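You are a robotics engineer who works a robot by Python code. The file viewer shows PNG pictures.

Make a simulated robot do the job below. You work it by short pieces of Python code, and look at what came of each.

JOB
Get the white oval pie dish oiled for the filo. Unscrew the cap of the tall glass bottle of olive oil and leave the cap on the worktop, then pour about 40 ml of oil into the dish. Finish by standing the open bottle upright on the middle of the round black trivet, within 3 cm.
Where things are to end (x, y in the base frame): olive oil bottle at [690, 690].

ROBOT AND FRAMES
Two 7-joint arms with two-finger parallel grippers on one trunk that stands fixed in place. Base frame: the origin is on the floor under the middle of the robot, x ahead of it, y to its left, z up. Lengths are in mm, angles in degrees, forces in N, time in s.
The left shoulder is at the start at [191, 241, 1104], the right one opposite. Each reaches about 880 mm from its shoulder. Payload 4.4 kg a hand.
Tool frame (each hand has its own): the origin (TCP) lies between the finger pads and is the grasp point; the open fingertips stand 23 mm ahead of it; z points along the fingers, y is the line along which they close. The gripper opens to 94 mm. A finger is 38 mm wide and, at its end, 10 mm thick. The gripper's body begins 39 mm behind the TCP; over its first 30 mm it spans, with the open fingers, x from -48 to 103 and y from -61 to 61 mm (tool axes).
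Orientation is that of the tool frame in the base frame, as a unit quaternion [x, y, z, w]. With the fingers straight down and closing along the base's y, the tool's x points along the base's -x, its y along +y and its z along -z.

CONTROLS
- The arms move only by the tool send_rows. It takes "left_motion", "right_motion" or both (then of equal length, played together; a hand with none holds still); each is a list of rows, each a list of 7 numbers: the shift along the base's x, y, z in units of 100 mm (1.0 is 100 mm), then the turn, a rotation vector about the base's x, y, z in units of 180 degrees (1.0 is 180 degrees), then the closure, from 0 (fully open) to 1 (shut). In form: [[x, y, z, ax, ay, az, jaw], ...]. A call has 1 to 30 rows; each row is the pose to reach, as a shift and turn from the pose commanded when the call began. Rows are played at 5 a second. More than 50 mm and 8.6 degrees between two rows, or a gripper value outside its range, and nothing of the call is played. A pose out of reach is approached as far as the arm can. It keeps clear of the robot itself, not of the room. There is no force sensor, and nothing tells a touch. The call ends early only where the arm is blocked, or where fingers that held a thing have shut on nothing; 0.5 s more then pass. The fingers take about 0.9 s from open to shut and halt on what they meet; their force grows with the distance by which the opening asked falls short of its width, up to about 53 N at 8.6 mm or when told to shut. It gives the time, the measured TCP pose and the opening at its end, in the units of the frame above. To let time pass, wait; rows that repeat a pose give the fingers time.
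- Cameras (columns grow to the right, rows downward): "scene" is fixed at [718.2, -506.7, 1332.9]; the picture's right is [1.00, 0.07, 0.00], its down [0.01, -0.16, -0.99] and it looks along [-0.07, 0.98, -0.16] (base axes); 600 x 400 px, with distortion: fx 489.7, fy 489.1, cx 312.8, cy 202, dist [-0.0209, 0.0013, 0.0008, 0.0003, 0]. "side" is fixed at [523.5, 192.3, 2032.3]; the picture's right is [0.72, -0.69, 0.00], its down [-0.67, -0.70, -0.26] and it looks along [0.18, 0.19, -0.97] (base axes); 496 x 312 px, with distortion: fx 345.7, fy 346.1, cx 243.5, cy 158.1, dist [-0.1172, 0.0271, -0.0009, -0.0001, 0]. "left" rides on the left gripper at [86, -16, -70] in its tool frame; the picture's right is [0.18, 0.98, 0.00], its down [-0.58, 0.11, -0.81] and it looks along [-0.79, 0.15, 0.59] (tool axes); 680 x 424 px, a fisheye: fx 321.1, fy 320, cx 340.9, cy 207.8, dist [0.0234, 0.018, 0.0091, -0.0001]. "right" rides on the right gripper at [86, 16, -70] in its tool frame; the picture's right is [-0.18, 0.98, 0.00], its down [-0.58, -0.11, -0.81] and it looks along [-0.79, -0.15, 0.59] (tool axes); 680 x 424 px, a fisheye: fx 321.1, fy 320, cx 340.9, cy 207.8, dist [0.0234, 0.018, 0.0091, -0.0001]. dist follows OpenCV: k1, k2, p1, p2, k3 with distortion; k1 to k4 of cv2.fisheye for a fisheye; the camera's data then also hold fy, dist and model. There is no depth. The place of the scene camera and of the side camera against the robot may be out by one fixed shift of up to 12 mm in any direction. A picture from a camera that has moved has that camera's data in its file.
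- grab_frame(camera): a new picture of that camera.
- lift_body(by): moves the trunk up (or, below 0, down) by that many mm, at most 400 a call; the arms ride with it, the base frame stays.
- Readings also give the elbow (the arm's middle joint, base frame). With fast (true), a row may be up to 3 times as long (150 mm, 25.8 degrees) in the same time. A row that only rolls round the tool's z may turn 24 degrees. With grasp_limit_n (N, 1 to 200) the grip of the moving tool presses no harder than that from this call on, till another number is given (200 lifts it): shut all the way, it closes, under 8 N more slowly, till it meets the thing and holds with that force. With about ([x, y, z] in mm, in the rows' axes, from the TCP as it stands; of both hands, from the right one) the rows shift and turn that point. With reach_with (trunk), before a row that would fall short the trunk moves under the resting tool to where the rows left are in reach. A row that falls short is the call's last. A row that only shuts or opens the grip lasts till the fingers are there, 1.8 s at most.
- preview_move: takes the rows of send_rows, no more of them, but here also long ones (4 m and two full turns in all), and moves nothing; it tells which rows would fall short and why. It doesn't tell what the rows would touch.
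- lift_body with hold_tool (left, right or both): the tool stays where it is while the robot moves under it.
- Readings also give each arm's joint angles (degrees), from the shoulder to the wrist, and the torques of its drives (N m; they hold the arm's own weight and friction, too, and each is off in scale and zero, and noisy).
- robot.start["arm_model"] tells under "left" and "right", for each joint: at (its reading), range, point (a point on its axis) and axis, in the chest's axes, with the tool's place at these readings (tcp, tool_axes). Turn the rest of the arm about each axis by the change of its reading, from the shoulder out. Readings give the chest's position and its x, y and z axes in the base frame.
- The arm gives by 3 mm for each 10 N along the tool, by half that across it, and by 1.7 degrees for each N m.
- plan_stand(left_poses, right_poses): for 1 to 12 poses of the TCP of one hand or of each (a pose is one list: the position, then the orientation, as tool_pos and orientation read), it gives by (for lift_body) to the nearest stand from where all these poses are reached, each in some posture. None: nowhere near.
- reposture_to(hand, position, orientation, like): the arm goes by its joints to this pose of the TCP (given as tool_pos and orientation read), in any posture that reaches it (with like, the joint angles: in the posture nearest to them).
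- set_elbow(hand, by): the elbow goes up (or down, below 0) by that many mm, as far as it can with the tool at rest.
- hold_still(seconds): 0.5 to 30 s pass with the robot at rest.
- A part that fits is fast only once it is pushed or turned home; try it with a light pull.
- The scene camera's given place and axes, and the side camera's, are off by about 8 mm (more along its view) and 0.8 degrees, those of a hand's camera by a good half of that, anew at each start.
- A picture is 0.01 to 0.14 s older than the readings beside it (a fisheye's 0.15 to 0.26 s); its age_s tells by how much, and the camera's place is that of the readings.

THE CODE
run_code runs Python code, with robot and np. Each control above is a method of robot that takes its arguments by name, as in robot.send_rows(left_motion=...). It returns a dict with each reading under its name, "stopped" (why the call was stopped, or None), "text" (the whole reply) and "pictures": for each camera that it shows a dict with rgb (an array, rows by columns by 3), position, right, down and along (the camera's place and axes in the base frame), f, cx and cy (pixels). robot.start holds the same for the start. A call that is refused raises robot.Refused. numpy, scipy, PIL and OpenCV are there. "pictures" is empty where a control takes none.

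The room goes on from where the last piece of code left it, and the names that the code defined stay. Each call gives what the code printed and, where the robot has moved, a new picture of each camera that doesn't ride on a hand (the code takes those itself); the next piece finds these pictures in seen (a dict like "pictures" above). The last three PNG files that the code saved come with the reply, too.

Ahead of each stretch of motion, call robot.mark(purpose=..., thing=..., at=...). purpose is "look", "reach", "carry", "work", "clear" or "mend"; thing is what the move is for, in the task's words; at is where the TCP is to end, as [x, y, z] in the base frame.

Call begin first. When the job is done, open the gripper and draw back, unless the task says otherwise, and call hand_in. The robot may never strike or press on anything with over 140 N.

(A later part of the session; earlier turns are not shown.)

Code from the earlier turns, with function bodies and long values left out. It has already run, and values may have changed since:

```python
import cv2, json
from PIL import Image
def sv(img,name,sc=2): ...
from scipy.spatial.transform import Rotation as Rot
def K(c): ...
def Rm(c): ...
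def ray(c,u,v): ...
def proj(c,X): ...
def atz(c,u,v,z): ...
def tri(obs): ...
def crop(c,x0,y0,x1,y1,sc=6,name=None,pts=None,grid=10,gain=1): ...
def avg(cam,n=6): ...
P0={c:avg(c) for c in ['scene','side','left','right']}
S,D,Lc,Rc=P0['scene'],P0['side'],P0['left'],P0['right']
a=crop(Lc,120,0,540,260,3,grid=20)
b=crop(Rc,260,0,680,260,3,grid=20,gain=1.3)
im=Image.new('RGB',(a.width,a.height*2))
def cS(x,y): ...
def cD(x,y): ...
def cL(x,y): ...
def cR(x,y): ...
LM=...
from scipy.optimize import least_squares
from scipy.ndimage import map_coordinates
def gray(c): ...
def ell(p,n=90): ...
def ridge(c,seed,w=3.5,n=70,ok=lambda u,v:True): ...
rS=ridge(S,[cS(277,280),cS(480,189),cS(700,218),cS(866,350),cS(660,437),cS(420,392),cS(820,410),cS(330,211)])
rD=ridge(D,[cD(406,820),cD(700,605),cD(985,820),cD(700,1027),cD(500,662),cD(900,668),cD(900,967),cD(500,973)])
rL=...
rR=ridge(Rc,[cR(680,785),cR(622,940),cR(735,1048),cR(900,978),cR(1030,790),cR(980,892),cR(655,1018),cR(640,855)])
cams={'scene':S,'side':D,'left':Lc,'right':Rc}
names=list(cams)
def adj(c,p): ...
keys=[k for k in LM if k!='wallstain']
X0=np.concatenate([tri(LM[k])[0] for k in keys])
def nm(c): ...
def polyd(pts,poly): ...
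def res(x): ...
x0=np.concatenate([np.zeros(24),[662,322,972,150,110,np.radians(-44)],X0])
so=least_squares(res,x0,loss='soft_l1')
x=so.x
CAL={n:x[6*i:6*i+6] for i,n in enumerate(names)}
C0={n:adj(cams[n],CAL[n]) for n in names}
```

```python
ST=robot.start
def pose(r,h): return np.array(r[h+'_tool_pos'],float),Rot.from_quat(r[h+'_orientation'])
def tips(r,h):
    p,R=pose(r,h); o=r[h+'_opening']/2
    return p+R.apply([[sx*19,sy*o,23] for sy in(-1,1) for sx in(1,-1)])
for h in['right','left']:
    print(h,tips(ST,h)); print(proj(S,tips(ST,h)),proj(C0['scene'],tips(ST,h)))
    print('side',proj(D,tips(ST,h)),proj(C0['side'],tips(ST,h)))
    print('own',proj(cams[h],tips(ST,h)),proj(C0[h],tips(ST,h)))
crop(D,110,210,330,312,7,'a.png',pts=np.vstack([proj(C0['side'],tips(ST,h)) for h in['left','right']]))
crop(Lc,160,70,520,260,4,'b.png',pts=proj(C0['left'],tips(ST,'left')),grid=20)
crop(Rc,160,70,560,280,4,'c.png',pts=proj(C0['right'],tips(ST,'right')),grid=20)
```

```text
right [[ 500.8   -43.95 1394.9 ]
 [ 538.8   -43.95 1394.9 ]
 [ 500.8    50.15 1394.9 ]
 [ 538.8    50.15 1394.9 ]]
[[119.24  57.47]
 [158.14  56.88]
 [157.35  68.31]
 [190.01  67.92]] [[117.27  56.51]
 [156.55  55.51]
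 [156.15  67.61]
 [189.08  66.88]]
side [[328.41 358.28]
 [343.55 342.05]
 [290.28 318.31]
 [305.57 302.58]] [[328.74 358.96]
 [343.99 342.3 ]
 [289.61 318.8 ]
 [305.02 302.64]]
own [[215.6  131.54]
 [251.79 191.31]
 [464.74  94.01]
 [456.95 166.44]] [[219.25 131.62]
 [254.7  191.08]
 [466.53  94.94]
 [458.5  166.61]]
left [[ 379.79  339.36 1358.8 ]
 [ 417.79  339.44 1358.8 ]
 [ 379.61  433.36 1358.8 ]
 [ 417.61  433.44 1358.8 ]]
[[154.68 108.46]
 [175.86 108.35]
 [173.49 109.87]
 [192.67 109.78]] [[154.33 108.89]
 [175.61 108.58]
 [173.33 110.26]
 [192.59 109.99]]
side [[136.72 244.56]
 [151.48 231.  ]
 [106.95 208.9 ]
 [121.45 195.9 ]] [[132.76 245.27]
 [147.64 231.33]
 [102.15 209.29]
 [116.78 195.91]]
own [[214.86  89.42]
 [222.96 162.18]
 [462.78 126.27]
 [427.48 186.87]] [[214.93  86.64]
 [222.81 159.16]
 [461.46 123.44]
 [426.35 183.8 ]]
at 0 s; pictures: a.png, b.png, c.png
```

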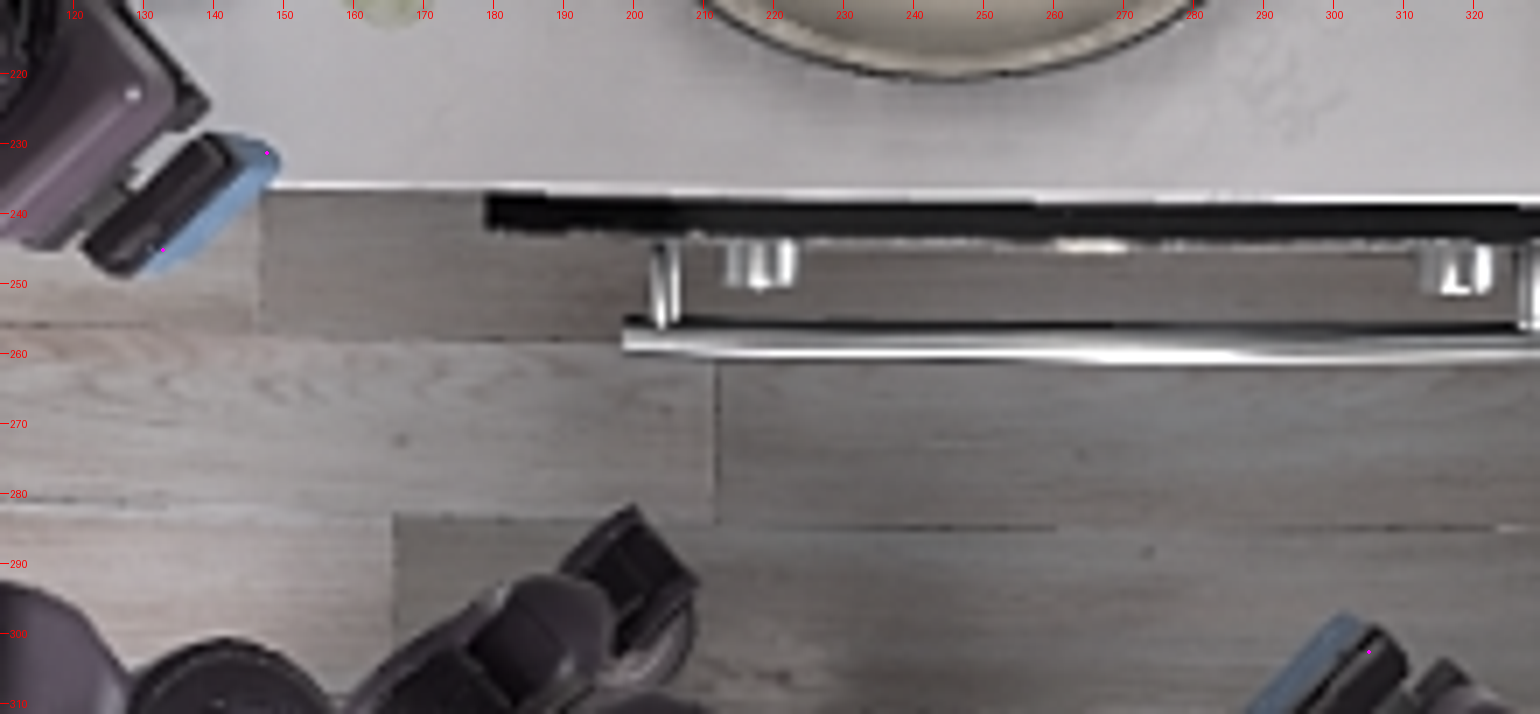

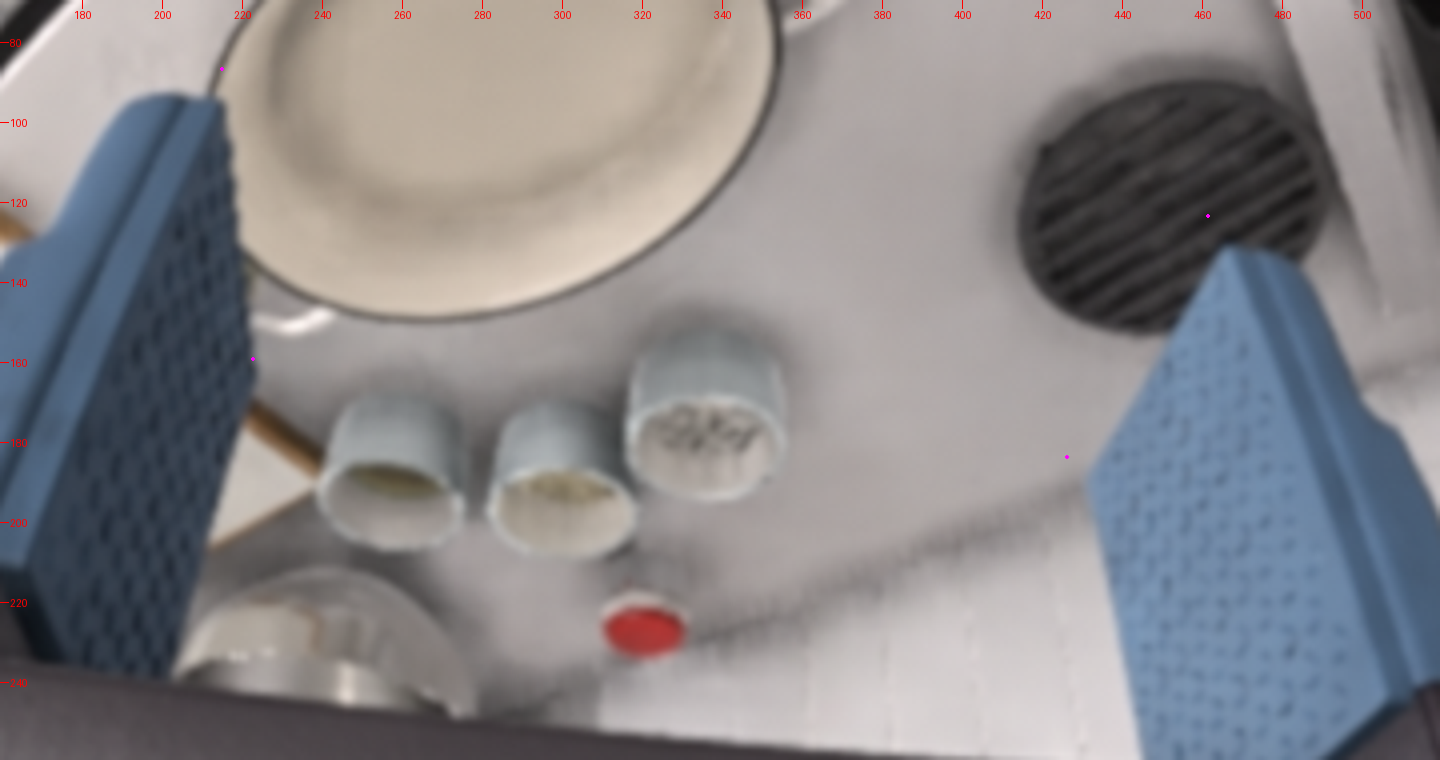

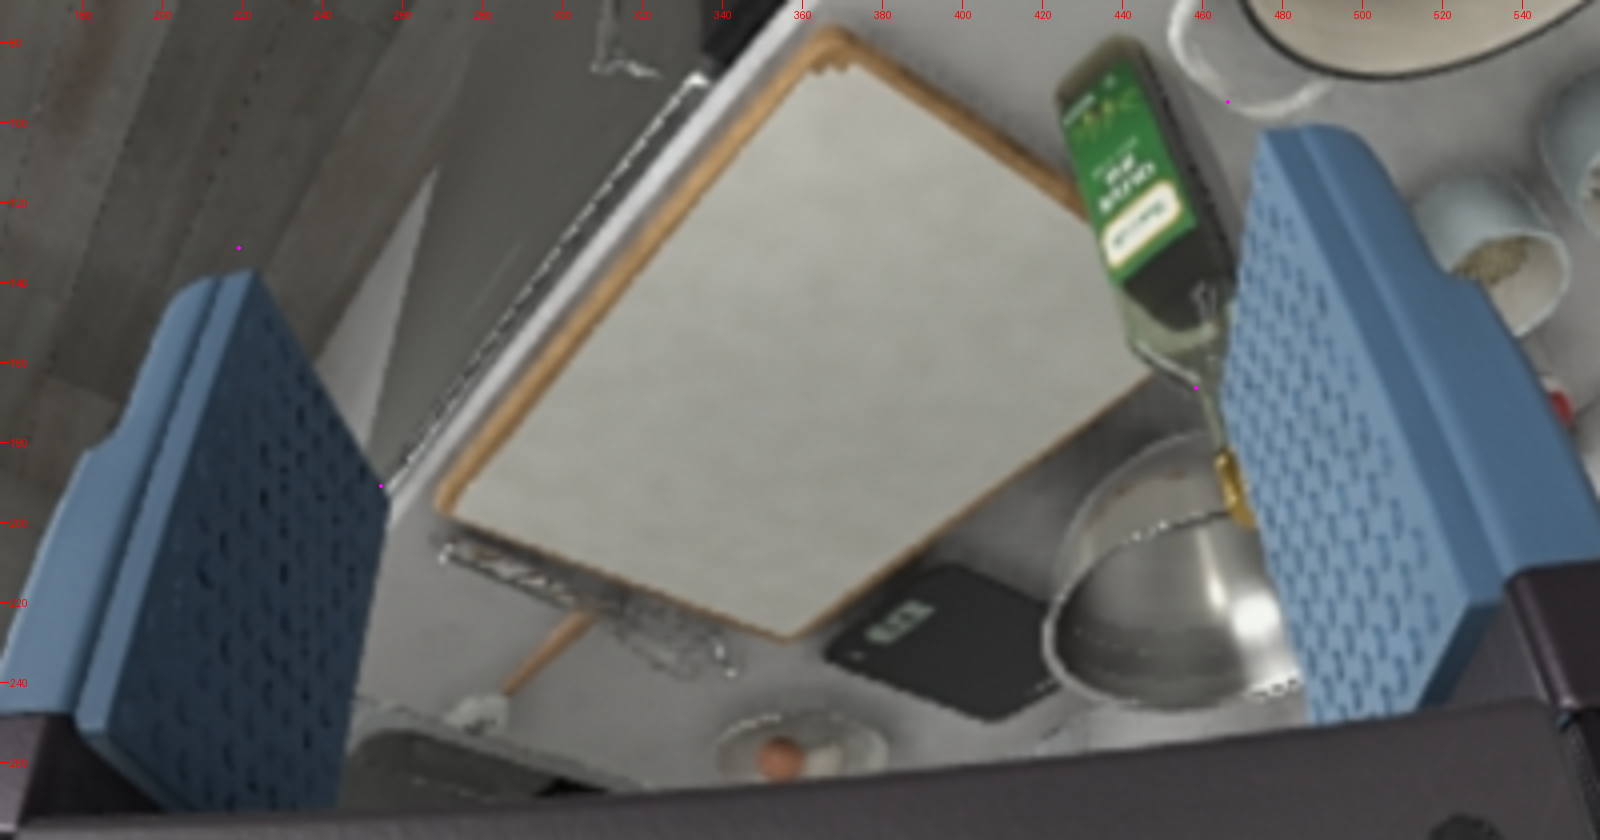

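```python
TIP=[('left','left',0,215,94.5),('left','left',1,223.3,163.3),('left','left',2,466,131.3),('left','left',3,430.8,189.5),
('right','right',0,222.5,137),('right','right',1,257.5,193.8),('right','right',2,475.3,102),('right','right',3,465,169.5),
('scene','right',2,160.8,63.2),('scene','right',3,193.2,62.4),('scene','left',2,176.6,108),('scene','left',3,195.3,107.9),('scene','right',1,160.4,50)]
def res2(x):
    r=list(res(x[:-2])); hw,tz=x[-2:]; r+=[(hw-18.5)/.7,(tz-22.8)/.5]
    cs={n:adj(cams[n],x[6*i:6*i+6]) for i,n in enumerate(names)}
    for cn,h,i,u,v in TIP:
        p,R=pose(ST,h); T=p+R.apply([[sx*hw,sy*47,tz] for sy in(-1,1) for sx in(1,-1)])
        r+=list((proj(cs[cn],T[i])[0]-[u,v])/(0.9 if cn=='scene' else 2.0))
    return np.array(r)
so=least_squares(res2,np.r_[x,18.5,23],loss='soft_l1'); x2=so.x
CAL={n:x2[6*i:6*i+6] for i,n in enumerate(names)}
print(CAL); print('dish',x2[24:29],np.degrees(x2[29])); print(so.cost,x2[-2:]); print(so.fun[-26:])
for k,Xk in zip(keys,x2[30:-2].reshape(-1,3)): print(k,Xk)
C0={n:adj(cams[n],CAL[n]) for n in names}; DISH=x2[24:30]
for h in['left','right']:
    p,R=pose(ST,h); print(h,R.inv().apply(cams[h]['position']-p), R.inv().apply(Rm(cams[h])))
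```

```text
{'scene': array([-4.14,  6.14,  5.97, -0.12,  0.16, -0.34]), 'side': array([ 1.93,  2.36, 16.34,  0.43, -0.27, -0.64]), 'left': array([-0.85, -1.52,  0.16,  0.14, -0.02,  0.04]), 'right': array([-3.18, -1.14,  0.72, -0.28,  0.04,  0.16])}
dish [661.86 320.32 967.42 149.35 109.48] -44.01446760453243
31.537754418255638 [18.28 22.63]
[ 0.65 -0.04  0.37  0.43 -0.73 -0.01 -0.45 -0.24  0.45 -0.16 -0.    0.39
 -0.46 -0.41 -0.06  0.44 -0.17 -0.   -0.93  0.18 -0.63 -0.17 -0.8  -0.3
  0.08  0.17]
cap [ 833.86  156.04 1190.76]
timer [1093.79  458.31  955.21]
stain [429.79 467.85 901.27]
hobFront [374.1  512.88 902.24]
hobBack [728.93 872.88 904.09]
trivet [687.66 689.56 913.61]
ram3 [965.21 279.03 962.02]
ram2 [954.44 387.97 957.59]
ram1 [875.64 465.06 960.31]
paperBL [1005.2   221.92  920.03]
boardFL [773.76   6.37 905.05]
hdl1 [728.65 189.41 959.12]
hdl2 [794.92 249.49 965.06]
hdl3 [528.53 382.64 957.99]
hdl4 [585.37 447.24 970.58]
left [ 84.83 -13.63 -72.4 ] [[ 0.18  0.98  0.  ]
 [-0.58  0.11 -0.81]
 [-0.79  0.15  0.59]]
right [ 85.6  15.1 -70.5] [[-0.18  0.98 -0.  ]
 [-0.58 -0.11 -0.81]
 [-0.79 -0.15  0.59]]
at 0 s; pictures: none, as the robot has not moved
```

```python
S1,D1,L1,R1=[C0[n] for n in names]
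a,_=tri([(S1,408.7,314),(R1,458.5,125.7)]);b,_2=tri([(S1,438.5,323.2),(R1,438.6,141.3)])
print(a,_,b,_2,np.degrees(np.arctan2(*(b-a)[1::-1])),np.linalg.norm(b-a))
print('label by z', atz(S1,408.7,314,a[2]),atz(S1,438.5,323.2,a[2]),atz(R1,458.5,125.7,a[2]),atz(R1,438.6,141.3,a[2]))
B=np.array([833.9,156.0])
def onaxis(c,u,v,B=B):
    o,d=ray(c,u,v); t=((B-o[:2])@d[:2])/(d[:2]@d[:2]); X=o+t*d; n=np.array([d[1],-d[0]]);n/=np.linalg.norm(n); return round((X[:2]-B)@n,1),round(X[2],1)
for n_,u,v in [('capL',426.2,226),('capR',450.2,226),('capLb',426.3,241),('capRb',449.4,241),('neckL',427.6,250),('neckR',447.6,250),('neckbL',427.3,268),('neckbR',446.8,268),('shL',409.2,290),('shR',462.8,291),('bL',405.7,395),('bR',459.7,395),('oilL',412,316),('oilR',459.5,318)]:
    print(n_,onaxis(S1,u,v))
def rsq(w,rc,n=6):
    out=[]
    for k in range(4):
        c=(w-rc)*np.array([[1,1],[-1,1],[-1,-1],[1,-1]][k])
        for t in np.linspace(0,np.pi/2,n): out.append(c+rc*np.array([np.cos(t+k*np.pi/2),np.sin(t+k*np.pi/2)]))
    out=np.array(out); o2=[]
    for i in range(len(out)):
        p,q=out[i],out[(i+1)%len(out)]; m=max(1,int(np.linalg.norm(q-p)/4))
        o2+=[p+(q-p)*j/m for j in range(m)]
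    return np.array(o2)
def bottle_pts(B,yaw,w=29,rc=8,z0=900):
    R=Rot.from_euler('z',yaw,degrees=True); L=[]
    for ww,r,z in[(w,rc,2),(w,rc,197),(13.5,13.5,229),(16,16,267),(16,16,290)]:
        q=rsq(ww,r); L.append(R.apply(np.c_[q,np.full(len(q),z)])+[B[0],B[1],z0])
    return np.vstack(L)
bp=bottle_pts(B,-46,29.5,9)
crop(S1,380,210,510,400,6,'a.png',pts=proj(S1,bp))
crop(D1,290,140,370,215,12,'b.png',pts=proj(D1,bp))
crop(R1,390,60,520,220,7,'c.png',gain=1.4,pts=proj(R1,bp))
```

```text
[ 797.03  152.71 1064.18] [0.2, 0.2] [ 830.83  118.57 1064.78] [1.7, 1.7] -45.28689895057055 48.05054852968509
label by z [ 797.21  153.07 1064.18] [ 832.8   123.03 1064.18] [ 796.78  152.64 1064.18] [ 829.14  118.17 1064.18]
capL (np.float64(-15.8), np.float64(1188.3))
capR (np.float64(15.6), np.float64(1189.8))
capLb (np.float64(-15.1), np.float64(1167.4))
capRb (np.float64(15.3), np.float64(1169.1))
neckL (np.float64(-13.0), np.float64(1154.9))
neckR (np.float64(13.5), np.float64(1156.4))
neckbL (np.float64(-12.6), np.float64(1129.4))
neckbR (np.float64(13.3), np.float64(1131.2))
shL (np.float64(-36.2), np.float64(1096.5))
shR (np.float64(35.5), np.float64(1100.8))
bL (np.float64(-37.1), np.float64(937.3))
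bR (np.float64(37.9), np.float64(947.8))
oilL (np.float64(-31.4), np.float64(1058.5))
oilR (np.float64(32.8), np.float64(1061.7))
at 0 s; pictures: a.png, b.png, c.png
```

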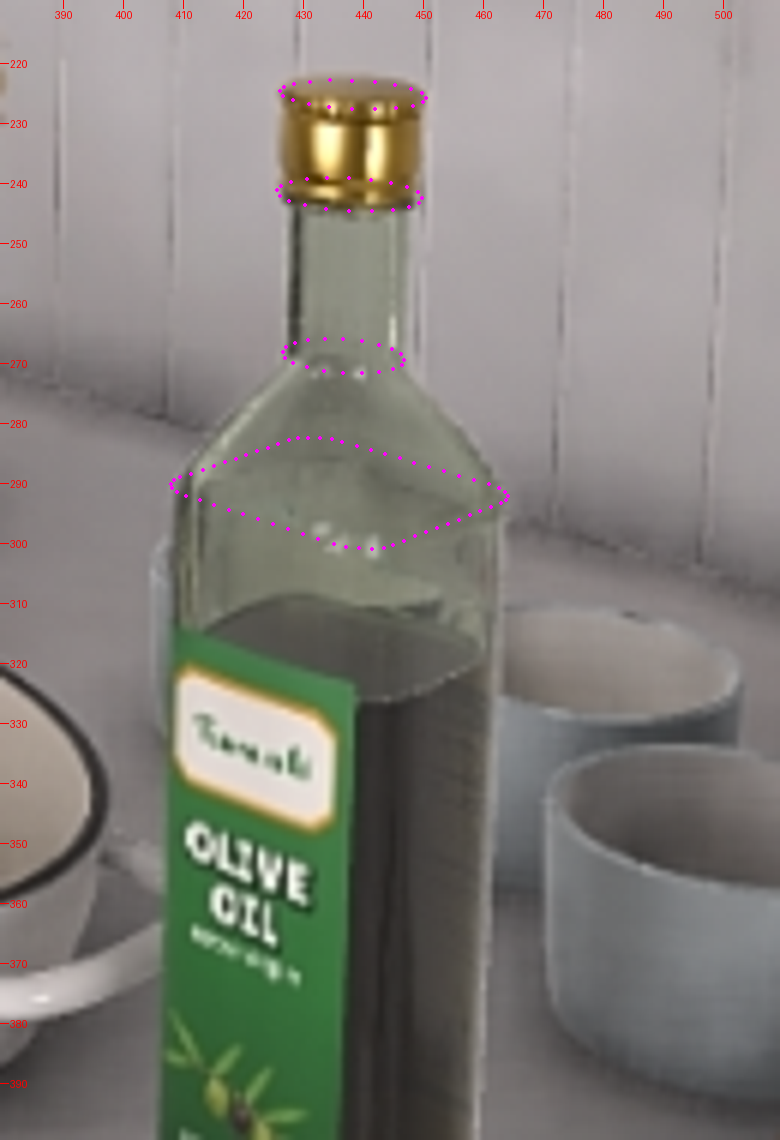

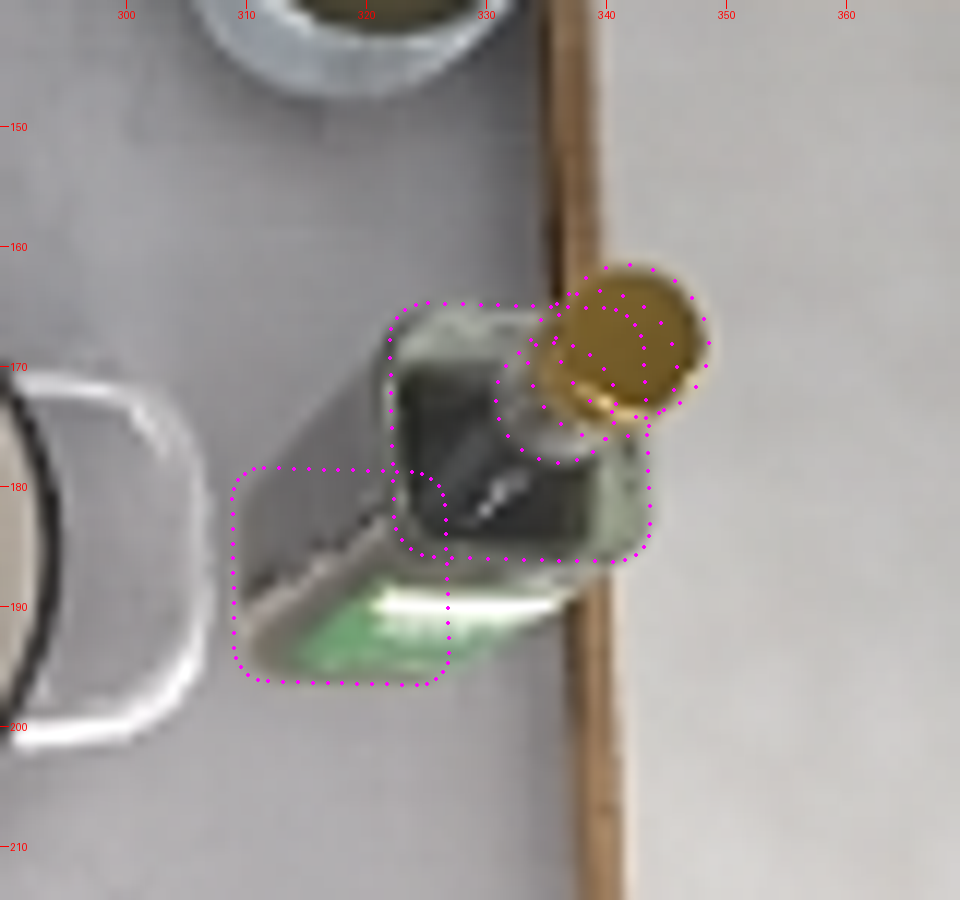

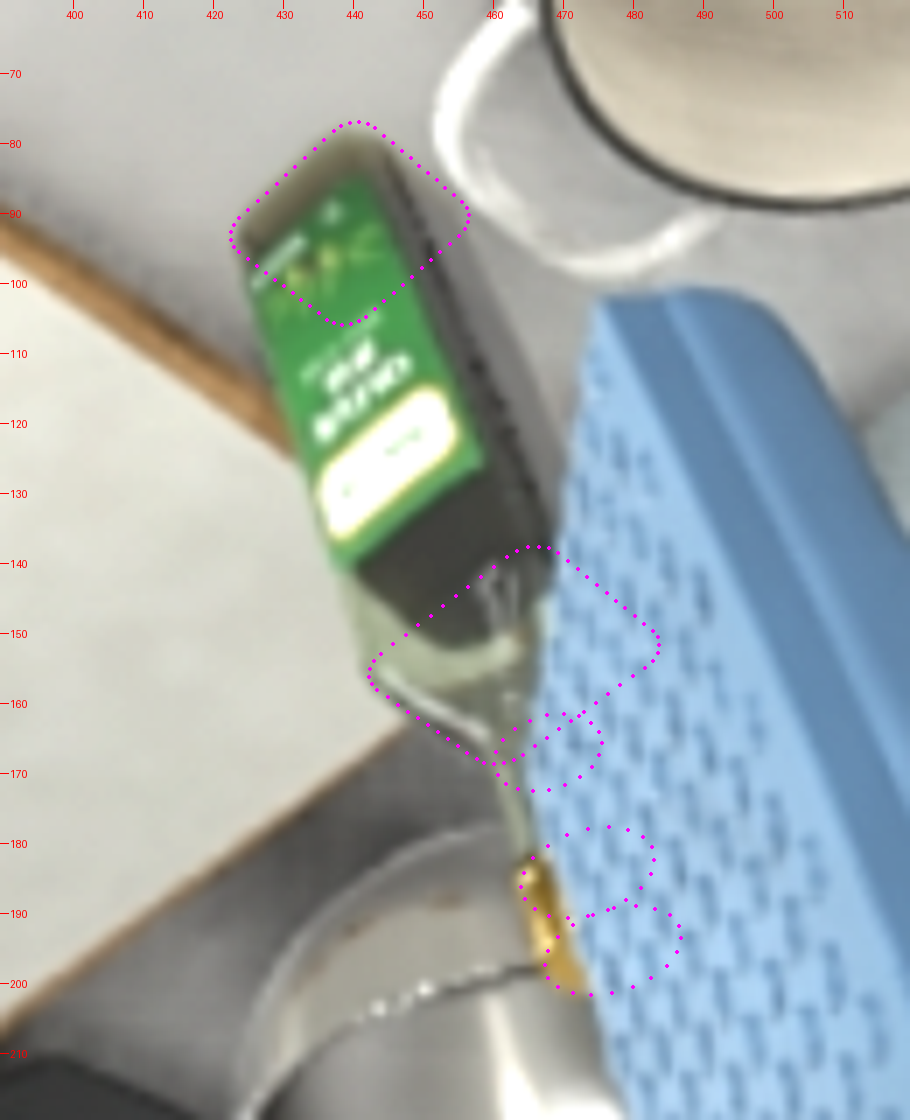

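```python
AM=ST['arm_model']
def chest(r): return np.array(r['chest position'],float), np.array(r['chest axes'],float).T
CH=chest(ST)
def fk(h,q,ch=None,allp=False):
    ch=ch or CH; m=AM[h]; R=np.eye(3); t=np.zeros(3); pts=[]
    for i in range(7):
        p=np.array(m['point'][i]); a=np.array(m['axis'][i]); a=a/np.linalg.norm(a)
        pts.append(R@p+t)
        Ri=Rot.from_rotvec(a*np.radians(q[i]-m['at'][i])).as_matrix()
        t=R@(p-Ri@p)+t; R=R@Ri
    tcp=R@np.array(m['tcp'])+t; Rt=R@np.array(m['tool_axes']).T
    P_=ch[0]+ch[1]@tcp; Rr=Rot.from_matrix(ch[1]@Rt)
    if allp: return P_,Rr,np.array([ch[0]+ch[1]@p for p in pts])
    return P_,Rr
def ik(h,p,R,q0,ch=None,wq=0.02,qref=None):
    rg=np.array(AM[h]['range']); q0=np.clip(q0,rg[:,0]+.6,rg[:,1]-.6); qref=q0 if qref is None else qref
    def f(q):
        P_,Rr=fk(h,q,ch); return np.r_[P_-p,(Rr*R.inv()).as_rotvec()*300,wq*(q-qref)]
    s_=least_squares(f,q0,bounds=(rg[:,0]+.5,rg[:,1]-.5),max_nfev=60); return s_.x,np.linalg.norm(s_.fun[:6])
def ikall(h,p,R,n=12,ch=None):
    rg=np.array(AM[h]['range']); rs=np.random.RandomState(0); out=[]
    for i in range(n):
        q,e=ik(h,p,R,rs.uniform(rg[:,0],rg[:,1]),ch,0.02,rg.mean(1))
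        if e<1.5 and not any(np.abs(q-o).max()<12 for o in out): out.append(q)
    return out
def side_R(yaw,pitch=0,roll=0):
    z=np.array([np.cos(np.radians(yaw)),np.sin(np.radians(yaw)),0]); x=np.array([0,0,1.]); y=np.cross(z,x)
    return Rot.from_rotvec(z*np.radians(roll))*Rot.from_matrix(np.array([x,y,z]).T)*Rot.from_euler('y',-pitch,degrees=True)
def down_R(yaw): return Rot.from_euler('z',yaw,degrees=True)*Rot.from_quat([0,1,0,0])
def P7(p,R): return [float(v) for v in list(p)+list(R.as_quat())]
for h in['left','right']: print(fk(h,ST[h+'_joint angles'],allp=True)[2])
print(robot.plan_stand(right_poses=[P7([834,156,1190],down_R(0))])['text'])
print(robot.plan_stand(left_poses=[P7([834,156,1050],side_R(-44))],right_poses=[P7([834,156,1190],down_R(0))])['text'])
print(robot.plan_stand(right_poses=[P7([760,110,1210],down_R(0))])['text'])
print(robot.plan_stand(right_poses=[P7([700,90,1260],down_R(0))])['text'])
for nm_,h,p,R in[('grasp','left',[834,156,1050],side_R(-44)),('triv','left',[690,690,1065],side_R(20)),('cap','right',[700,90,1230],down_R(0)),('capdown','right',[740,110,925],down_R(0))]:
    print(nm_)
    for q in ikall(h,np.array(p,float),R): print('  ',q.round(0),fk(h,q,allp=True)[2][3].round(0))
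```

```text
[[ 167.98  170.91 1103.28]
 [ 191.27  241.12 1105.  ]
 [ 161.28  318.83 1180.35]
 [ 116.41  492.67 1373.91]
 [ 204.68  472.8  1444.95]
 [ 399.81  387.85 1544.62]
 [ 399.75  387.89 1489.6 ]]
[[ 168.11 -170.69 1103.28]
 [ 192.64 -231.98 1136.52]
 [ 266.4  -258.56 1216.99]
 [ 439.85 -290.05 1413.46]
 [ 479.56 -205.59 1480.77]
 [ 521.34    2.98 1580.71]
 [ 521.22    2.92 1525.66]]
by: None
by: None
by: None
by: 0.0
grasp
   [ 87.  69. -59.  97. -42.  -4. -55.] [ 461.  502. 1069.]
   [ 66.  13.  17.  96.  57. -60. 144.] [448. 258. 831.]
   [  68.   52.  -25.   96. -107.   20.   -9.] [450. 462. 945.]
triv
   [  33.   51.   41.   96. -144.   37.    4.] [267. 531. 874.]
   [ 46. 117. -52.  96. 144.  36. 156.] [ 241.  588. 1239.]
   [ -4.  91.  24.  94. 163.  24. 109.] [ 194.  620. 1110.]
   [ 82.  23.  83.  97.  24. -72. 120.] [507. 323. 916.]
   [ -8.  93.  25.  93. -20. -25. -64.] [ 196.  619. 1126.]
   [127.  35. 124.  96.  -7. -80.  67.] [ 560.  313. 1193.]
cap
   [ 138.   29.  -68.   61.  -75.  109. -113.] [ 543. -196. 1274.]
   [ 134.   27.  -58.   61.   96. -114.   68.] [ 552. -188. 1245.]
   [ 166.  -22.  128.   61. -107. -107.   -1.] [ 371.   64. 1284.]
capdown
   [ 119.   24.  -84.   65.  -84.   82. -114.] [ 572. -191. 1130.]
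   [  94.    7.  -31.   64.   43. -113.   55.] [ 533. -144.  972.]
at 0 s; pictures: scene, side
```

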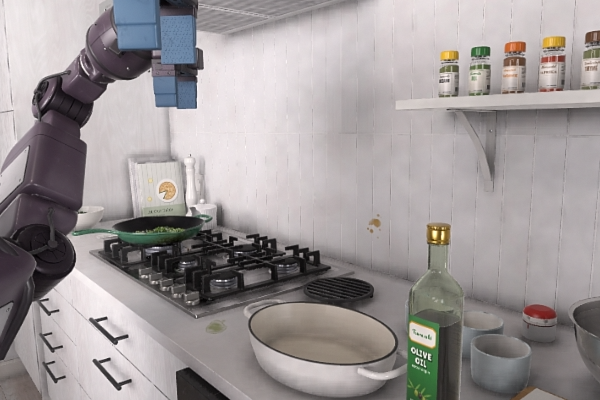

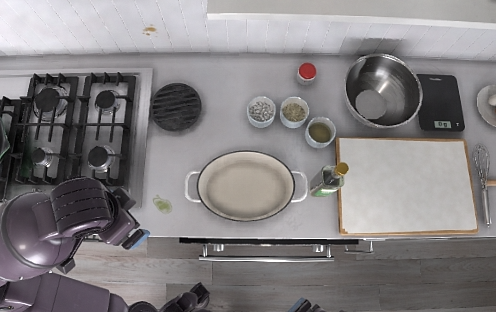

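```python
from scipy.spatial.transform import Slerp
from scipy.interpolate import CubicSpline, PchipInterpolator
CMD={h:[*pose(ST,h),0.0] for h in['left','right']}
def rows_from(h,poses,base=None):
    p0,R0=(base or CMD[h])[:2]
    return [[float(v) for v in list((np.array(p)-p0)/100)+list((R*R0.inv()).as_rotvec()/np.pi)+[j]] for p,R,j in poses]
YAW=-45.; PITCH=8.; RG=side_R(YAW,PITCH); print(RG.as_matrix())
fw=np.array([np.cos(np.radians(YAW)),np.sin(np.radians(YAW)),0])
PG=np.array([B[0],B[1],1035.])-5*fw
PRE=PG-85*fw+[0,0,25]
def bez(ctrl,t):
    c=[np.array(p,float) for p in ctrl]
    while len(c)>1: c=[a*(1-t)+b*t for a,b in zip(c[:-1],c[1:])]
    return c[0]
def ease(n,a=0.25):
    t=np.linspace(0,1,2001); v=np.minimum(1,np.minimum(t/a,(1-t)/a)+.08); s_=np.cumsum(v); s_=(s_-s_[0])/(s_[-1]-s_[0]); return np.interp(np.arange(1,n+1)/n,t,s_)
def sl(Ra,Rb,t): return Rot.from_rotvec((Rb*Ra.inv()).as_rotvec()*np.clip(t,0,1))*Ra
def steps(h,poses,base=None):
    L=[tuple((base or CMD[h])[:2])]+[(p,R) for p,R,_ in poses]
    return max(np.linalg.norm(np.array(a[0])-b[0]) for a,b in zip(L,L[1:])).round(1), round(max(np.degrees((a[1]*b[1].inv()).magnitude()) for a,b in zip(L,L[1:])),1)
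def track(h,poses,q,ch=None,every=2):
    for i,(p,R,_) in enumerate(poses):
        q,e=ik(h,np.array(p,float),R,q,ch,0.05); pts=fk(h,q,ch,True)[2]
        if every and (i%every==0 or i==len(poses)-1): print(i,np.round(p),q.round(0),round(e,1),'el',pts[3].round(0),'wr',pts[5].round(0))
    return q
p0,R0,_=CMD['left']; print(np.degrees((RG*R0.inv()).as_rotvec()))
pathL=[(bez([p0,p0+[130,0,-30],PRE-70*fw+[0,0,90],PRE],t),sl(R0,RG,t),0) for t in ease(25)]
print(steps('left',pathL))
qL=track('left',pathL,np.array(ST['left_joint angles']))
r=robot.preview_move(left_motion=rows_from('left',pathL+[(PG,RG,0)])); print({k:v for k,v in r.items() if k!='pictures'})
```

```text
[[ 0.1  -0.71  0.7 ]
 [-0.1  -0.71 -0.7 ]
 [ 0.99 -0.   -0.14]]
[-92.71  38.29 106.56]
(np.float64(31.2), np.float64(7.4))
0 [ 402.  386. 1381.] [  65.  144.   -3.  101.  148. -114.   24.] 0.0 el [ 117.  491. 1375.] wr [ 403.  389. 1543.]
2 [ 418.  386. 1376.] [  62.  144.   -4.   99.  151. -113.   28.] 0.0 el [ 127.  488. 1380.] wr [ 423.  399. 1538.]
4 [ 449.  381. 1364.] [  56.  144.   -5.   96.  157. -108.   33.] 0.0 el [ 146.  485. 1387.] wr [ 458.  414. 1522.]
6 [ 492.  371. 1340.] [  49.  142.   -4.   95.  163. -101.   42.] 0.0 el [ 176.  488. 1387.] wr [ 503.  431. 1490.]
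8 [ 537.  356. 1309.] [ 40. 133.   6.  94. 163. -94.  58.] 0.0 el [ 221.  522. 1350.] wr [ 544.  441. 1446.]
10 [ 582.  337. 1273.] [ 26. 126.  18.  94. 163. -83.  70.] 0.0 el [ 256.  542. 1316.] wr [ 580.  444. 1394.]
12 [ 625.  316. 1233.] [  3. 122.  37.  95. 163. -71.  78.] 0.0 el [ 285.  552. 1285.] wr [ 609.  440. 1336.]
14 [ 666.  294. 1193.] [-27. 121.  63.  95. 163. -57.  85.] 0.1 el [ 310.  557. 1256.] wr [ 631.  428. 1276.]
16 [ 703.  271. 1152.] [-55. 123.  87.  96. 163. -42.  91.] 0.0 el [ 333.  557. 1224.] wr [ 647.  409. 1216.]
18 [ 734.  250. 1114.] [-65. 126.  94.  98. 163. -26.  98.] 12.8 el [ 354.  550. 1205.] wr [ 654.  379. 1170.]
20 [ 756.  233. 1084.] [-65. 130.  91. 101. 163. -12. 107.] 28.8 el [ 372.  539. 1199.] wr [ 654.  346. 1140.]
22 [ 766.  223. 1067.] [-65. 132.  89. 102. 163.  -2. 113.] 35.2 el [ 383.  532. 1196.] wr [ 652.  325. 1121.]
24 [ 770.  220. 1060.] [-65. 133.  83. 103. 107.  11. 171.] 15.3 el [ 390.  527. 1191.] wr [ 647.  322. 1084.]
{'stopped': None, 'text': 'left hand would fall short: row 19, 20, 21, 22, 23, 24, 25, 26 (row 19: joint 1, 5 at its end (1 is at the shoulder); short by 16.0 mm and 4.0 degrees; another posture of the arm reaches the last pose; with reach_with the robot looks for a place from which the rows are in reach)', 'left hand would fall short': 'row 19, 20, 21, 22, 23, 24, 25, 26 (row 19: joint 1, 5 at its end (1 is at the shoulder); short by 16.0 mm and 4.0 degrees; another posture of the arm reaches the last pose; with reach_with the robot looks for a place from which the rows are in reach)'}
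at 0 s; pictures: scene, side
```

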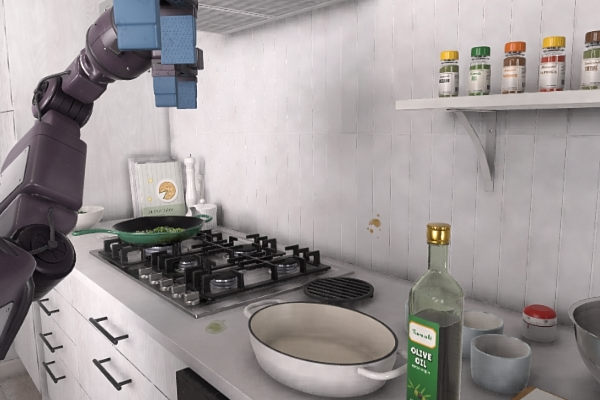

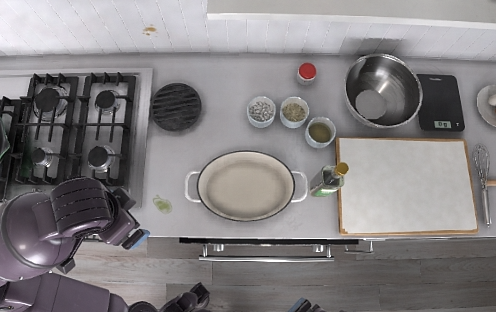

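```python
def sll(Ra,Rb,t):
    v=(Rb*Ra.inv()).as_rotvec(); a=np.linalg.norm(v); return Rot.from_rotvec(-v/a*(2*np.pi-a)*np.clip(t,0,1))*Ra
pathL=[(bez([p0,p0+[130,0,-30],PRE-70*fw+[0,0,90],PRE],t),sll(R0,RG,t),0) for t in ease(29,.12)]
print(steps('left',pathL))
qL=track('left',pathL,np.array(ST['left_joint angles']))
r=robot.preview_move(left_motion=rows_from('left',pathL+[(PG,RG,0)])); print(r['text'])
def ikel(h,p,R,q0,ez,ch=None):
    rg=np.array(AM[h]['range'])
    def f(q):
        P_,Rr,pts=fk(h,q,ch,True); return np.r_[P_-p,(Rr*R.inv()).as_rotvec()*300,0.2*(pts[3][2]-ez),0.002*(q-q0)]
    s_=least_squares(f,np.array(q0,float),bounds=(rg[:,0],rg[:,1])); return s_.x,np.linalg.norm(s_.fun[:6])
for nm_,p,R in[('pre',PRE,RG),('grasp',PG,RG),('uncap',[690,110,1080],side_R(-50,8)),('pour0',[704,453,1150],side_R(-20,8)),('pour',[704,453,1050],side_R(-20,8,80)),('triv',[686,688,1050],side_R(15,8))]:
    for ez in(1120,1200,1280):
        q,e=ikel('left',np.array(p,float),R,[87,80,-70,97,-70,-15,-30],ez); print(nm_,q.round(0),round(e,1),fk('left',q,None,True)[2][3].round(0))
```

```text
(np.float64(23.6), np.float64(8.2))
0 [ 402.  386. 1381.] [  65.  144.   -2.  101.  147. -114.   22.] 0.0 el [ 117.  491. 1375.] wr [ 401.  383. 1543.]
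2 [ 422.  385. 1375.] [  62.  143.    2.  103.  139. -112.   15.] 0.0 el [ 130.  492. 1378.] wr [ 411.  364. 1535.]
4 [ 455.  380. 1361.] [  58.  142.    6.  107.  129. -107.    5.] 0.0 el [ 145.  492. 1380.] wr [ 425.  335. 1513.]
6 [ 488.  372. 1342.] [ 54. 141.  10. 112. 118. -99.  -3.] 0.0 el [ 160.  493. 1381.] wr [ 436.  308. 1481.]
8 [ 522.  361. 1320.] [ 50. 140.  12. 117. 107. -90.  -9.] 0.0 el [ 174.  495. 1381.] wr [ 445.  287. 1441.]
10 [ 556.  348. 1294.] [ 46. 139.  13. 123.  94. -81. -13.] 0.0 el [ 190.  496. 1380.] wr [ 455.  272. 1395.]
12 [ 590.  334. 1266.] [ 40. 138.  13. 128.  80. -72. -15.] 0.0 el [ 209.  495. 1379.] wr [ 467.  265. 1345.]
14 [ 623.  317. 1236.] [ 32. 138.  14. 131.  62. -63. -14.] 0.0 el [ 234.  492. 1377.] wr [ 482.  264. 1294.]
16 [ 654.  301. 1205.] [ 22. 138.  15. 131.  41. -57. -13.] 0.0 el [ 265.  491. 1370.] wr [ 500.  269. 1245.]
18 [ 683.  283. 1174.] [ 10. 137.  18. 129.  20. -51. -11.] 0.0 el [ 298.  490. 1357.] wr [ 523.  279. 1199.]
20 [ 710.  267. 1144.] [ -2. 138.  22. 125.  -2. -46. -10.] 0.0 el [ 329.  489. 1339.] wr [ 550.  292. 1158.]
22 [ 733.  251. 1115.] [-13. 138.  27. 119. -24. -40.  -6.] 0.0 el [ 357.  486. 1320.] wr [ 581.  306. 1125.]
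24 [ 752.  236. 1089.] [-22. 140.  31. 111. -47. -35.   1.] 0.0 el [ 381.  480. 1302.] wr [ 614.  320. 1101.]
26 [ 766.  224. 1068.] [-27. 143.  33. 104. -71. -33.  12.] 0.0 el [ 401.  467. 1292.] wr [ 645.  330. 1086.]
28 [ 770.  220. 1060.] [-28. 145.  32. 101. -80. -34.  17.] 0.0 el [ 410.  458. 1292.] wr [ 657.  333. 1083.]
left hand would fall short: row 24, 25, 26, 27, 28, 29, 30 (row 24: joint 2 at its end (1 is at the shoulder); short by 14.0 mm and 233.0 degrees; another posture of the arm reaches the last pose; with reach_with the robot looks for a place from which the rows are in reach)
pre [  85.   84.  -60.  109.   64.   -2. -154.] 0.0 [ 395.  558. 1120.]
pre [ 117.   87. -100.  109.  -83.  -13.    0.] 0.0 [ 404.  540. 1200.]
pre [ 145.   79. -139.  108.  -80.  -29.    7.] 0.0 [ 422.  495. 1280.]
grasp [ 99.  73. -76.  97. -43.  -4. -46.] 0.0 [ 464.  503. 1120.]
grasp [ 121.   72. -108.   97.  -75.  -17.   -3.] 0.0 [ 476.  478. 1200.]
grasp [ 142.   62. -140.   97.  -72.  -35.    9.] 0.0 [ 491.  414. 1280.]
uncap [  91.   80.  -61.  125.   17.  -18. -106.] 0.0 [ 423.  538. 1120.]
uncap [117.  83. -94. 125. -22. -18. -60.] 0.0 [ 426.  525. 1200.]
uncap [ 143.   78. -127.  125.  -47.  -27.  -27.] 0.0 [ 431.  487. 1280.]
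pour0 [ 170.  121. -141.  112.  -95.    9.   10.] 2.2 [ 218.  606. 1166.]
pour0 [ 143.  117. -118.  113. -100.    3.   20.] 0.0 [ 220.  602. 1200.]
pour0 [ 49. 122. -34. 111. -83. -13.  17.] 0.0 [ 229.  571. 1280.]
pour [ 152.  112. -147.  115.  -56.  -27. -109.] 3.4 [ 248.  599. 1201.]
pour [ 152.  111. -147.  115.  -56.  -28. -108.] 0.2 [ 253.  597. 1205.]
pour [  2. 125.  -7. 113. -55. -42. -90.] 0.0 [ 291.  553. 1280.]
triv [ 161.  125. -147.   94.  -15.  -14.  -71.] 2.9 [ 192.  608. 1148.]
triv [ 127.  118. -123.   95.  -36.  -19.  -38.] 0.0 [ 211.  603. 1200.]
triv [ 16. 124. -32.  94. -46. -32.  -3.] 0.0 [ 266.  562. 1280.]
at 0 s; pictures: scene, side
```

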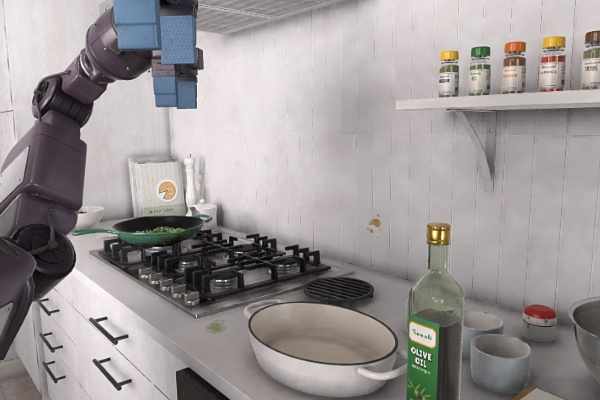

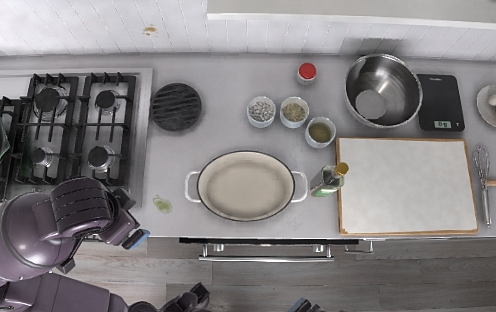

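```python
qs=np.array(ST['left_joint angles']); qpre,_=ikel('left',PRE,RG,[117,87,-100,109,-83,-13,0],1200)
for t in np.linspace(0,1,11):
    q=qs+(qpre-qs)*t; p,R,pts=fk('left',q,None,True); print(round(t,1),p.round(0),R.apply([0,0,1]),R.apply([1,0,0]),pts[3].round(0),pts[5].round(0))
def seg(a,b,n): return [(np.array(a[0])*(1-t)+np.array(b[0])*t,sl(a[1],b[1],t),0) for t in np.arange(1,n+1)/n]
for way in [[(PRE,RG),(PG,RG),([690,110,1080],side_R(-50,8)),([720,447,1150],side_R(-25,8)),([720,447,1050],side_R(-25,8,80)),([720,500,1130],side_R(-20,8,0)),([686,688,1050],side_R(15,8))],
 [(PRE,RG),(PG,RG),([690,110,1080],side_R(-50,8)),([670,180,1130],side_R(-10,8,-20)),([650,180,1050],side_R(-10,8,-80)),([690,300,1150],side_R(-10,8,0)),([686,688,1050],side_R(15,8))]]:
    pp=[]
    for a,b in zip(way,way[1:]): pp+=seg(a,b,10)
    track('left',[pp[0]]+pp,qpre,every=5); print()
print('right')
for tilt in(0,12):
  for p in([690,90,1240],[670,70,1230]):
    ax=np.array([-0.55,0.83,0]); Rr=Rot.from_rotvec(-ax/np.linalg.norm(ax)*np.radians(tilt))*down_R(-50)
    print(tilt,Rr.apply([0,0,1])); track('right',seg(CMD['right'],(p,Rr),10),np.array(ST['right_joint angles']),every=99)
```

```text
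0.0 [ 400.  388. 1383.] [-0.  0. -1.] [-1. -0.  0.] [ 116.  493. 1374.] [ 400.  388. 1545.]
0.1 [ 460.  472. 1349.] [ 0.21  0.18 -0.96] [-0.97 -0.1  -0.23] [ 129.  523. 1345.] [ 426.  443. 1505.]
0.2 [ 515.  548. 1320.] [ 0.36  0.4  -0.84] [-0.91 -0.07 -0.42] [ 147.  549. 1316.] [ 457.  483. 1457.]
0.3 [ 568.  604. 1299.] [ 0.47  0.6  -0.65] [-0.84  0.09 -0.53] [ 171.  569. 1288.] [ 492.  507. 1404.]
0.4 [ 623.  629. 1287.] [ 0.59  0.71 -0.39] [-0.77  0.35 -0.53] [ 199.  583. 1262.] [ 528.  515. 1350.]
0.5 [ 680.  617. 1278.] [ 0.72  0.68 -0.11] [-0.66  0.64 -0.39] [ 231.  590. 1240.] [ 563.  506. 1296.]
0.6 [ 733.  566. 1266.] [0.85 0.5  0.14] [-0.49  0.86 -0.12] [ 265.  591. 1221.] [ 595.  485. 1244.]
0.7 [ 774.  484. 1242.] [0.94 0.19 0.28] [-0.27  0.93  0.26] [ 301.  587. 1208.] [ 621.  453. 1197.]
0.8 [ 794.  385. 1199.] [ 0.94 -0.18  0.27] [-0.04  0.77  0.63] [ 337.  576. 1200.] [ 641.  414. 1154.]
0.9 [ 790.  290. 1136.] [ 0.85 -0.51  0.12] [0.11 0.4  0.91] [ 372.  561. 1197.] [ 652.  373. 1116.]
1.0 [ 770.  220. 1060.] [ 0.7  -0.7  -0.14] [ 0.1  -0.1   0.99] [ 404.  540. 1200.] [ 657.  333. 1083.]
0 [ 776.  214. 1058.] [ 117.   85. -100.  108.  -81.  -13.   -1.] 0.0 el [ 412.  535. 1199.] wr [ 663.  327. 1080.]
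5 [ 800.  190. 1048.] [ 117.   80. -101.  104.  -77.  -14.   -5.] 0.0 el [ 441.  514. 1194.] wr [ 687.  303. 1070.]
10 [ 830.  160. 1035.] [ 117.   73. -101.   97.  -74.  -15.   -6.] 0.0 el [ 473.  485. 1185.] wr [ 717.  273. 1058.]
15 [ 760.  135. 1058.] [ 128.   77. -112.  112.  -55.  -20.  -23.] 0.0 el [ 450.  494. 1227.] wr [ 652.  253. 1080.]
20 [ 690.  110. 1080.] [ 138.   80. -119.  125.  -43.  -25.  -34.] 0.0 el [ 429.  498. 1261.] wr [ 587.  233. 1103.]
25 [ 705.  278. 1115.] [ 138.  102. -117.  122.  -52.  -10.  -28.] 0.0 el [ 311.  577. 1232.] wr [ 578.  376. 1138.]
30 [ 720.  447. 1150.] [ 107.  114.  -85.  109. -154.   -6.   77.] 0.2 el [ 241.  596. 1221.] wr [ 575.  515. 1172.]
35 [ 720.  447. 1100.] [ 128.  112. -113.  112.  -70.  -11.  -51.] 0.1 el [ 248.  597. 1211.] wr [ 569.  502. 1117.]
40 [ 720.  447. 1050.] [ 123.  108. -118.  112.  -67.  -27.  -95.] 0.0 el [ 271.  594. 1209.] wr [ 565.  495. 1054.]
45 [ 720.  474. 1090.] [ 127.  113. -115.  110.  -75.  -13.  -46.] 0.1 el [ 244.  598. 1210.] wr [ 566.  522. 1105.]
50 [ 720.  500. 1130.] [ 108.  115.  -90.  105. -136.   -9.   59.] 0.2 el [ 231.  597. 1220.] wr [ 569.  555. 1152.]
55 [ 703.  594. 1090.] [ 113.  118. -104.  102.  -63.  -11.  -13.] 0.1 el [ 211.  599. 1214.] wr [ 543.  601. 1113.]
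60 [ 686.  688. 1050.] [ 104.  117. -104.   96.  -39.  -21.  -31.] 0.0 el [ 218.  599. 1215.] wr [ 531.  647. 1073.]

0 [ 776.  214. 1058.] [ 117.   85. -100.  108.  -81.  -13.   -1.] 0.0 el [ 412.  535. 1199.] wr [ 663.  327. 1080.]
5 [ 800.  190. 1048.] [ 117.   80. -101.  104.  -77.  -14.   -5.] 0.0 el [ 441.  514. 1194.] wr [ 687.  303. 1070.]
10 [ 830.  160. 1035.] [ 117.   73. -101.   97.  -74.  -15.   -6.] 0.0 el [ 473.  485. 1185.] wr [ 717.  273. 1058.]
15 [ 760.  135. 1058.] [ 128.   77. -112.  112.  -55.  -20.  -23.] 0.0 el [ 450.  494. 1227.] wr [ 652.  253. 1080.]
20 [ 690.  110. 1080.] [ 138.   80. -119.  125.  -43.  -25.  -34.] 0.0 el [ 429.  498. 1261.] wr [ 587.  233. 1103.]
25 [ 680.  145. 1105.] [ 148.   81. -128.  133.  -16.  -43.  -42.] 0.0 el [ 407.  501. 1290.] wr [ 543.  229. 1122.]
30 [ 670.  180. 1130.] [ 154.   82. -128.  138.    5.  -60.  -42.] 0.0 el [ 393.  501. 1307.] wr [ 513.  215. 1151.]
35 [ 660.  180. 1090.] [ 141.   84. -121.  140.   -7.  -62.  -11.] 0.0 el [ 405.  516. 1265.] wr [ 505.  225. 1104.]
40 [ 650.  180. 1050.] [ 127.   83. -115.  140.  -20.  -66.   21.] 0.0 el [ 419.  523. 1223.] wr [ 496.  230. 1054.]
45 [ 670.  240. 1100.] [ 144.   95. -125.  137.   -8.  -50.  -24.] 0.0 el [ 348.  555. 1253.] wr [ 515.  282. 1117.]
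50 [ 690.  300. 1150.] [ 159.  102. -132.  132.    8.  -42.  -77.] 0.0 el [ 300.  573. 1253.] wr [ 532.  328. 1172.]
55 [ 688.  494. 1100.] [ 155.  121. -135.  119.    3.  -28.  -86.] 0.0 el [ 206.  606. 1175.] wr [ 528.  487. 1123.]
60 [ 686.  688. 1050.] [ 159.  123. -146.   94.  -20.  -15.  -63.] 0.2 el [ 197.  608. 1157.] wr [ 531.  646. 1073.]

right
0 [ 0.  0. -1.]
0 [ 537.   12. 1400.] [162.  47. -78.  78. -46. 113. -98.] 0.0 el [ 446. -286. 1409.] wr [ 537.   12. 1562.]
9 [ 690.   90. 1240.] [151.  32. -93.  62. -54.  97. -68.] 0.0 el [ 506. -198. 1342.] wr [ 690.   90. 1402.]
0 [ 0.  0. -1.]
0 [ 535.   10. 1399.] [162.  47. -78.  79. -46. 112. -97.] 0.0 el [ 446. -289. 1408.] wr [ 535.   10. 1561.]
9 [ 670.   70. 1230.] [152.  37. -93.  72. -54.  94. -65.] 0.0 el [ 504. -231. 1348.] wr [ 670.   70. 1392.]
12 [ 0.17  0.11 -0.98]
0 [ 537.   12. 1400.] [162.  47. -77.  79. -46. 112. -98.] 0.0 el [ 446. -289. 1408.] wr [ 535.    9. 1562.]
9 [ 690.   90. 1240.] [152.  37. -92.  73. -60.  85. -63.] 0.0 el [ 502. -233. 1350.] wr [ 662.   71. 1398.]
12 [ 0.17  0.11 -0.98]
0 [ 535.   10. 1399.] [162.  48. -77.  80. -46. 111. -97.] 0.0 el [ 445. -292. 1408.] wr [ 533.    7. 1561.]
9 [ 670.   70. 1230.] [152.  42. -92.  81. -61.  83. -60.] 0.0 el [ 498. -263. 1354.] wr [ 642.   51. 1388.]
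at 0 s; pictures: none, as the robot has not moved
```

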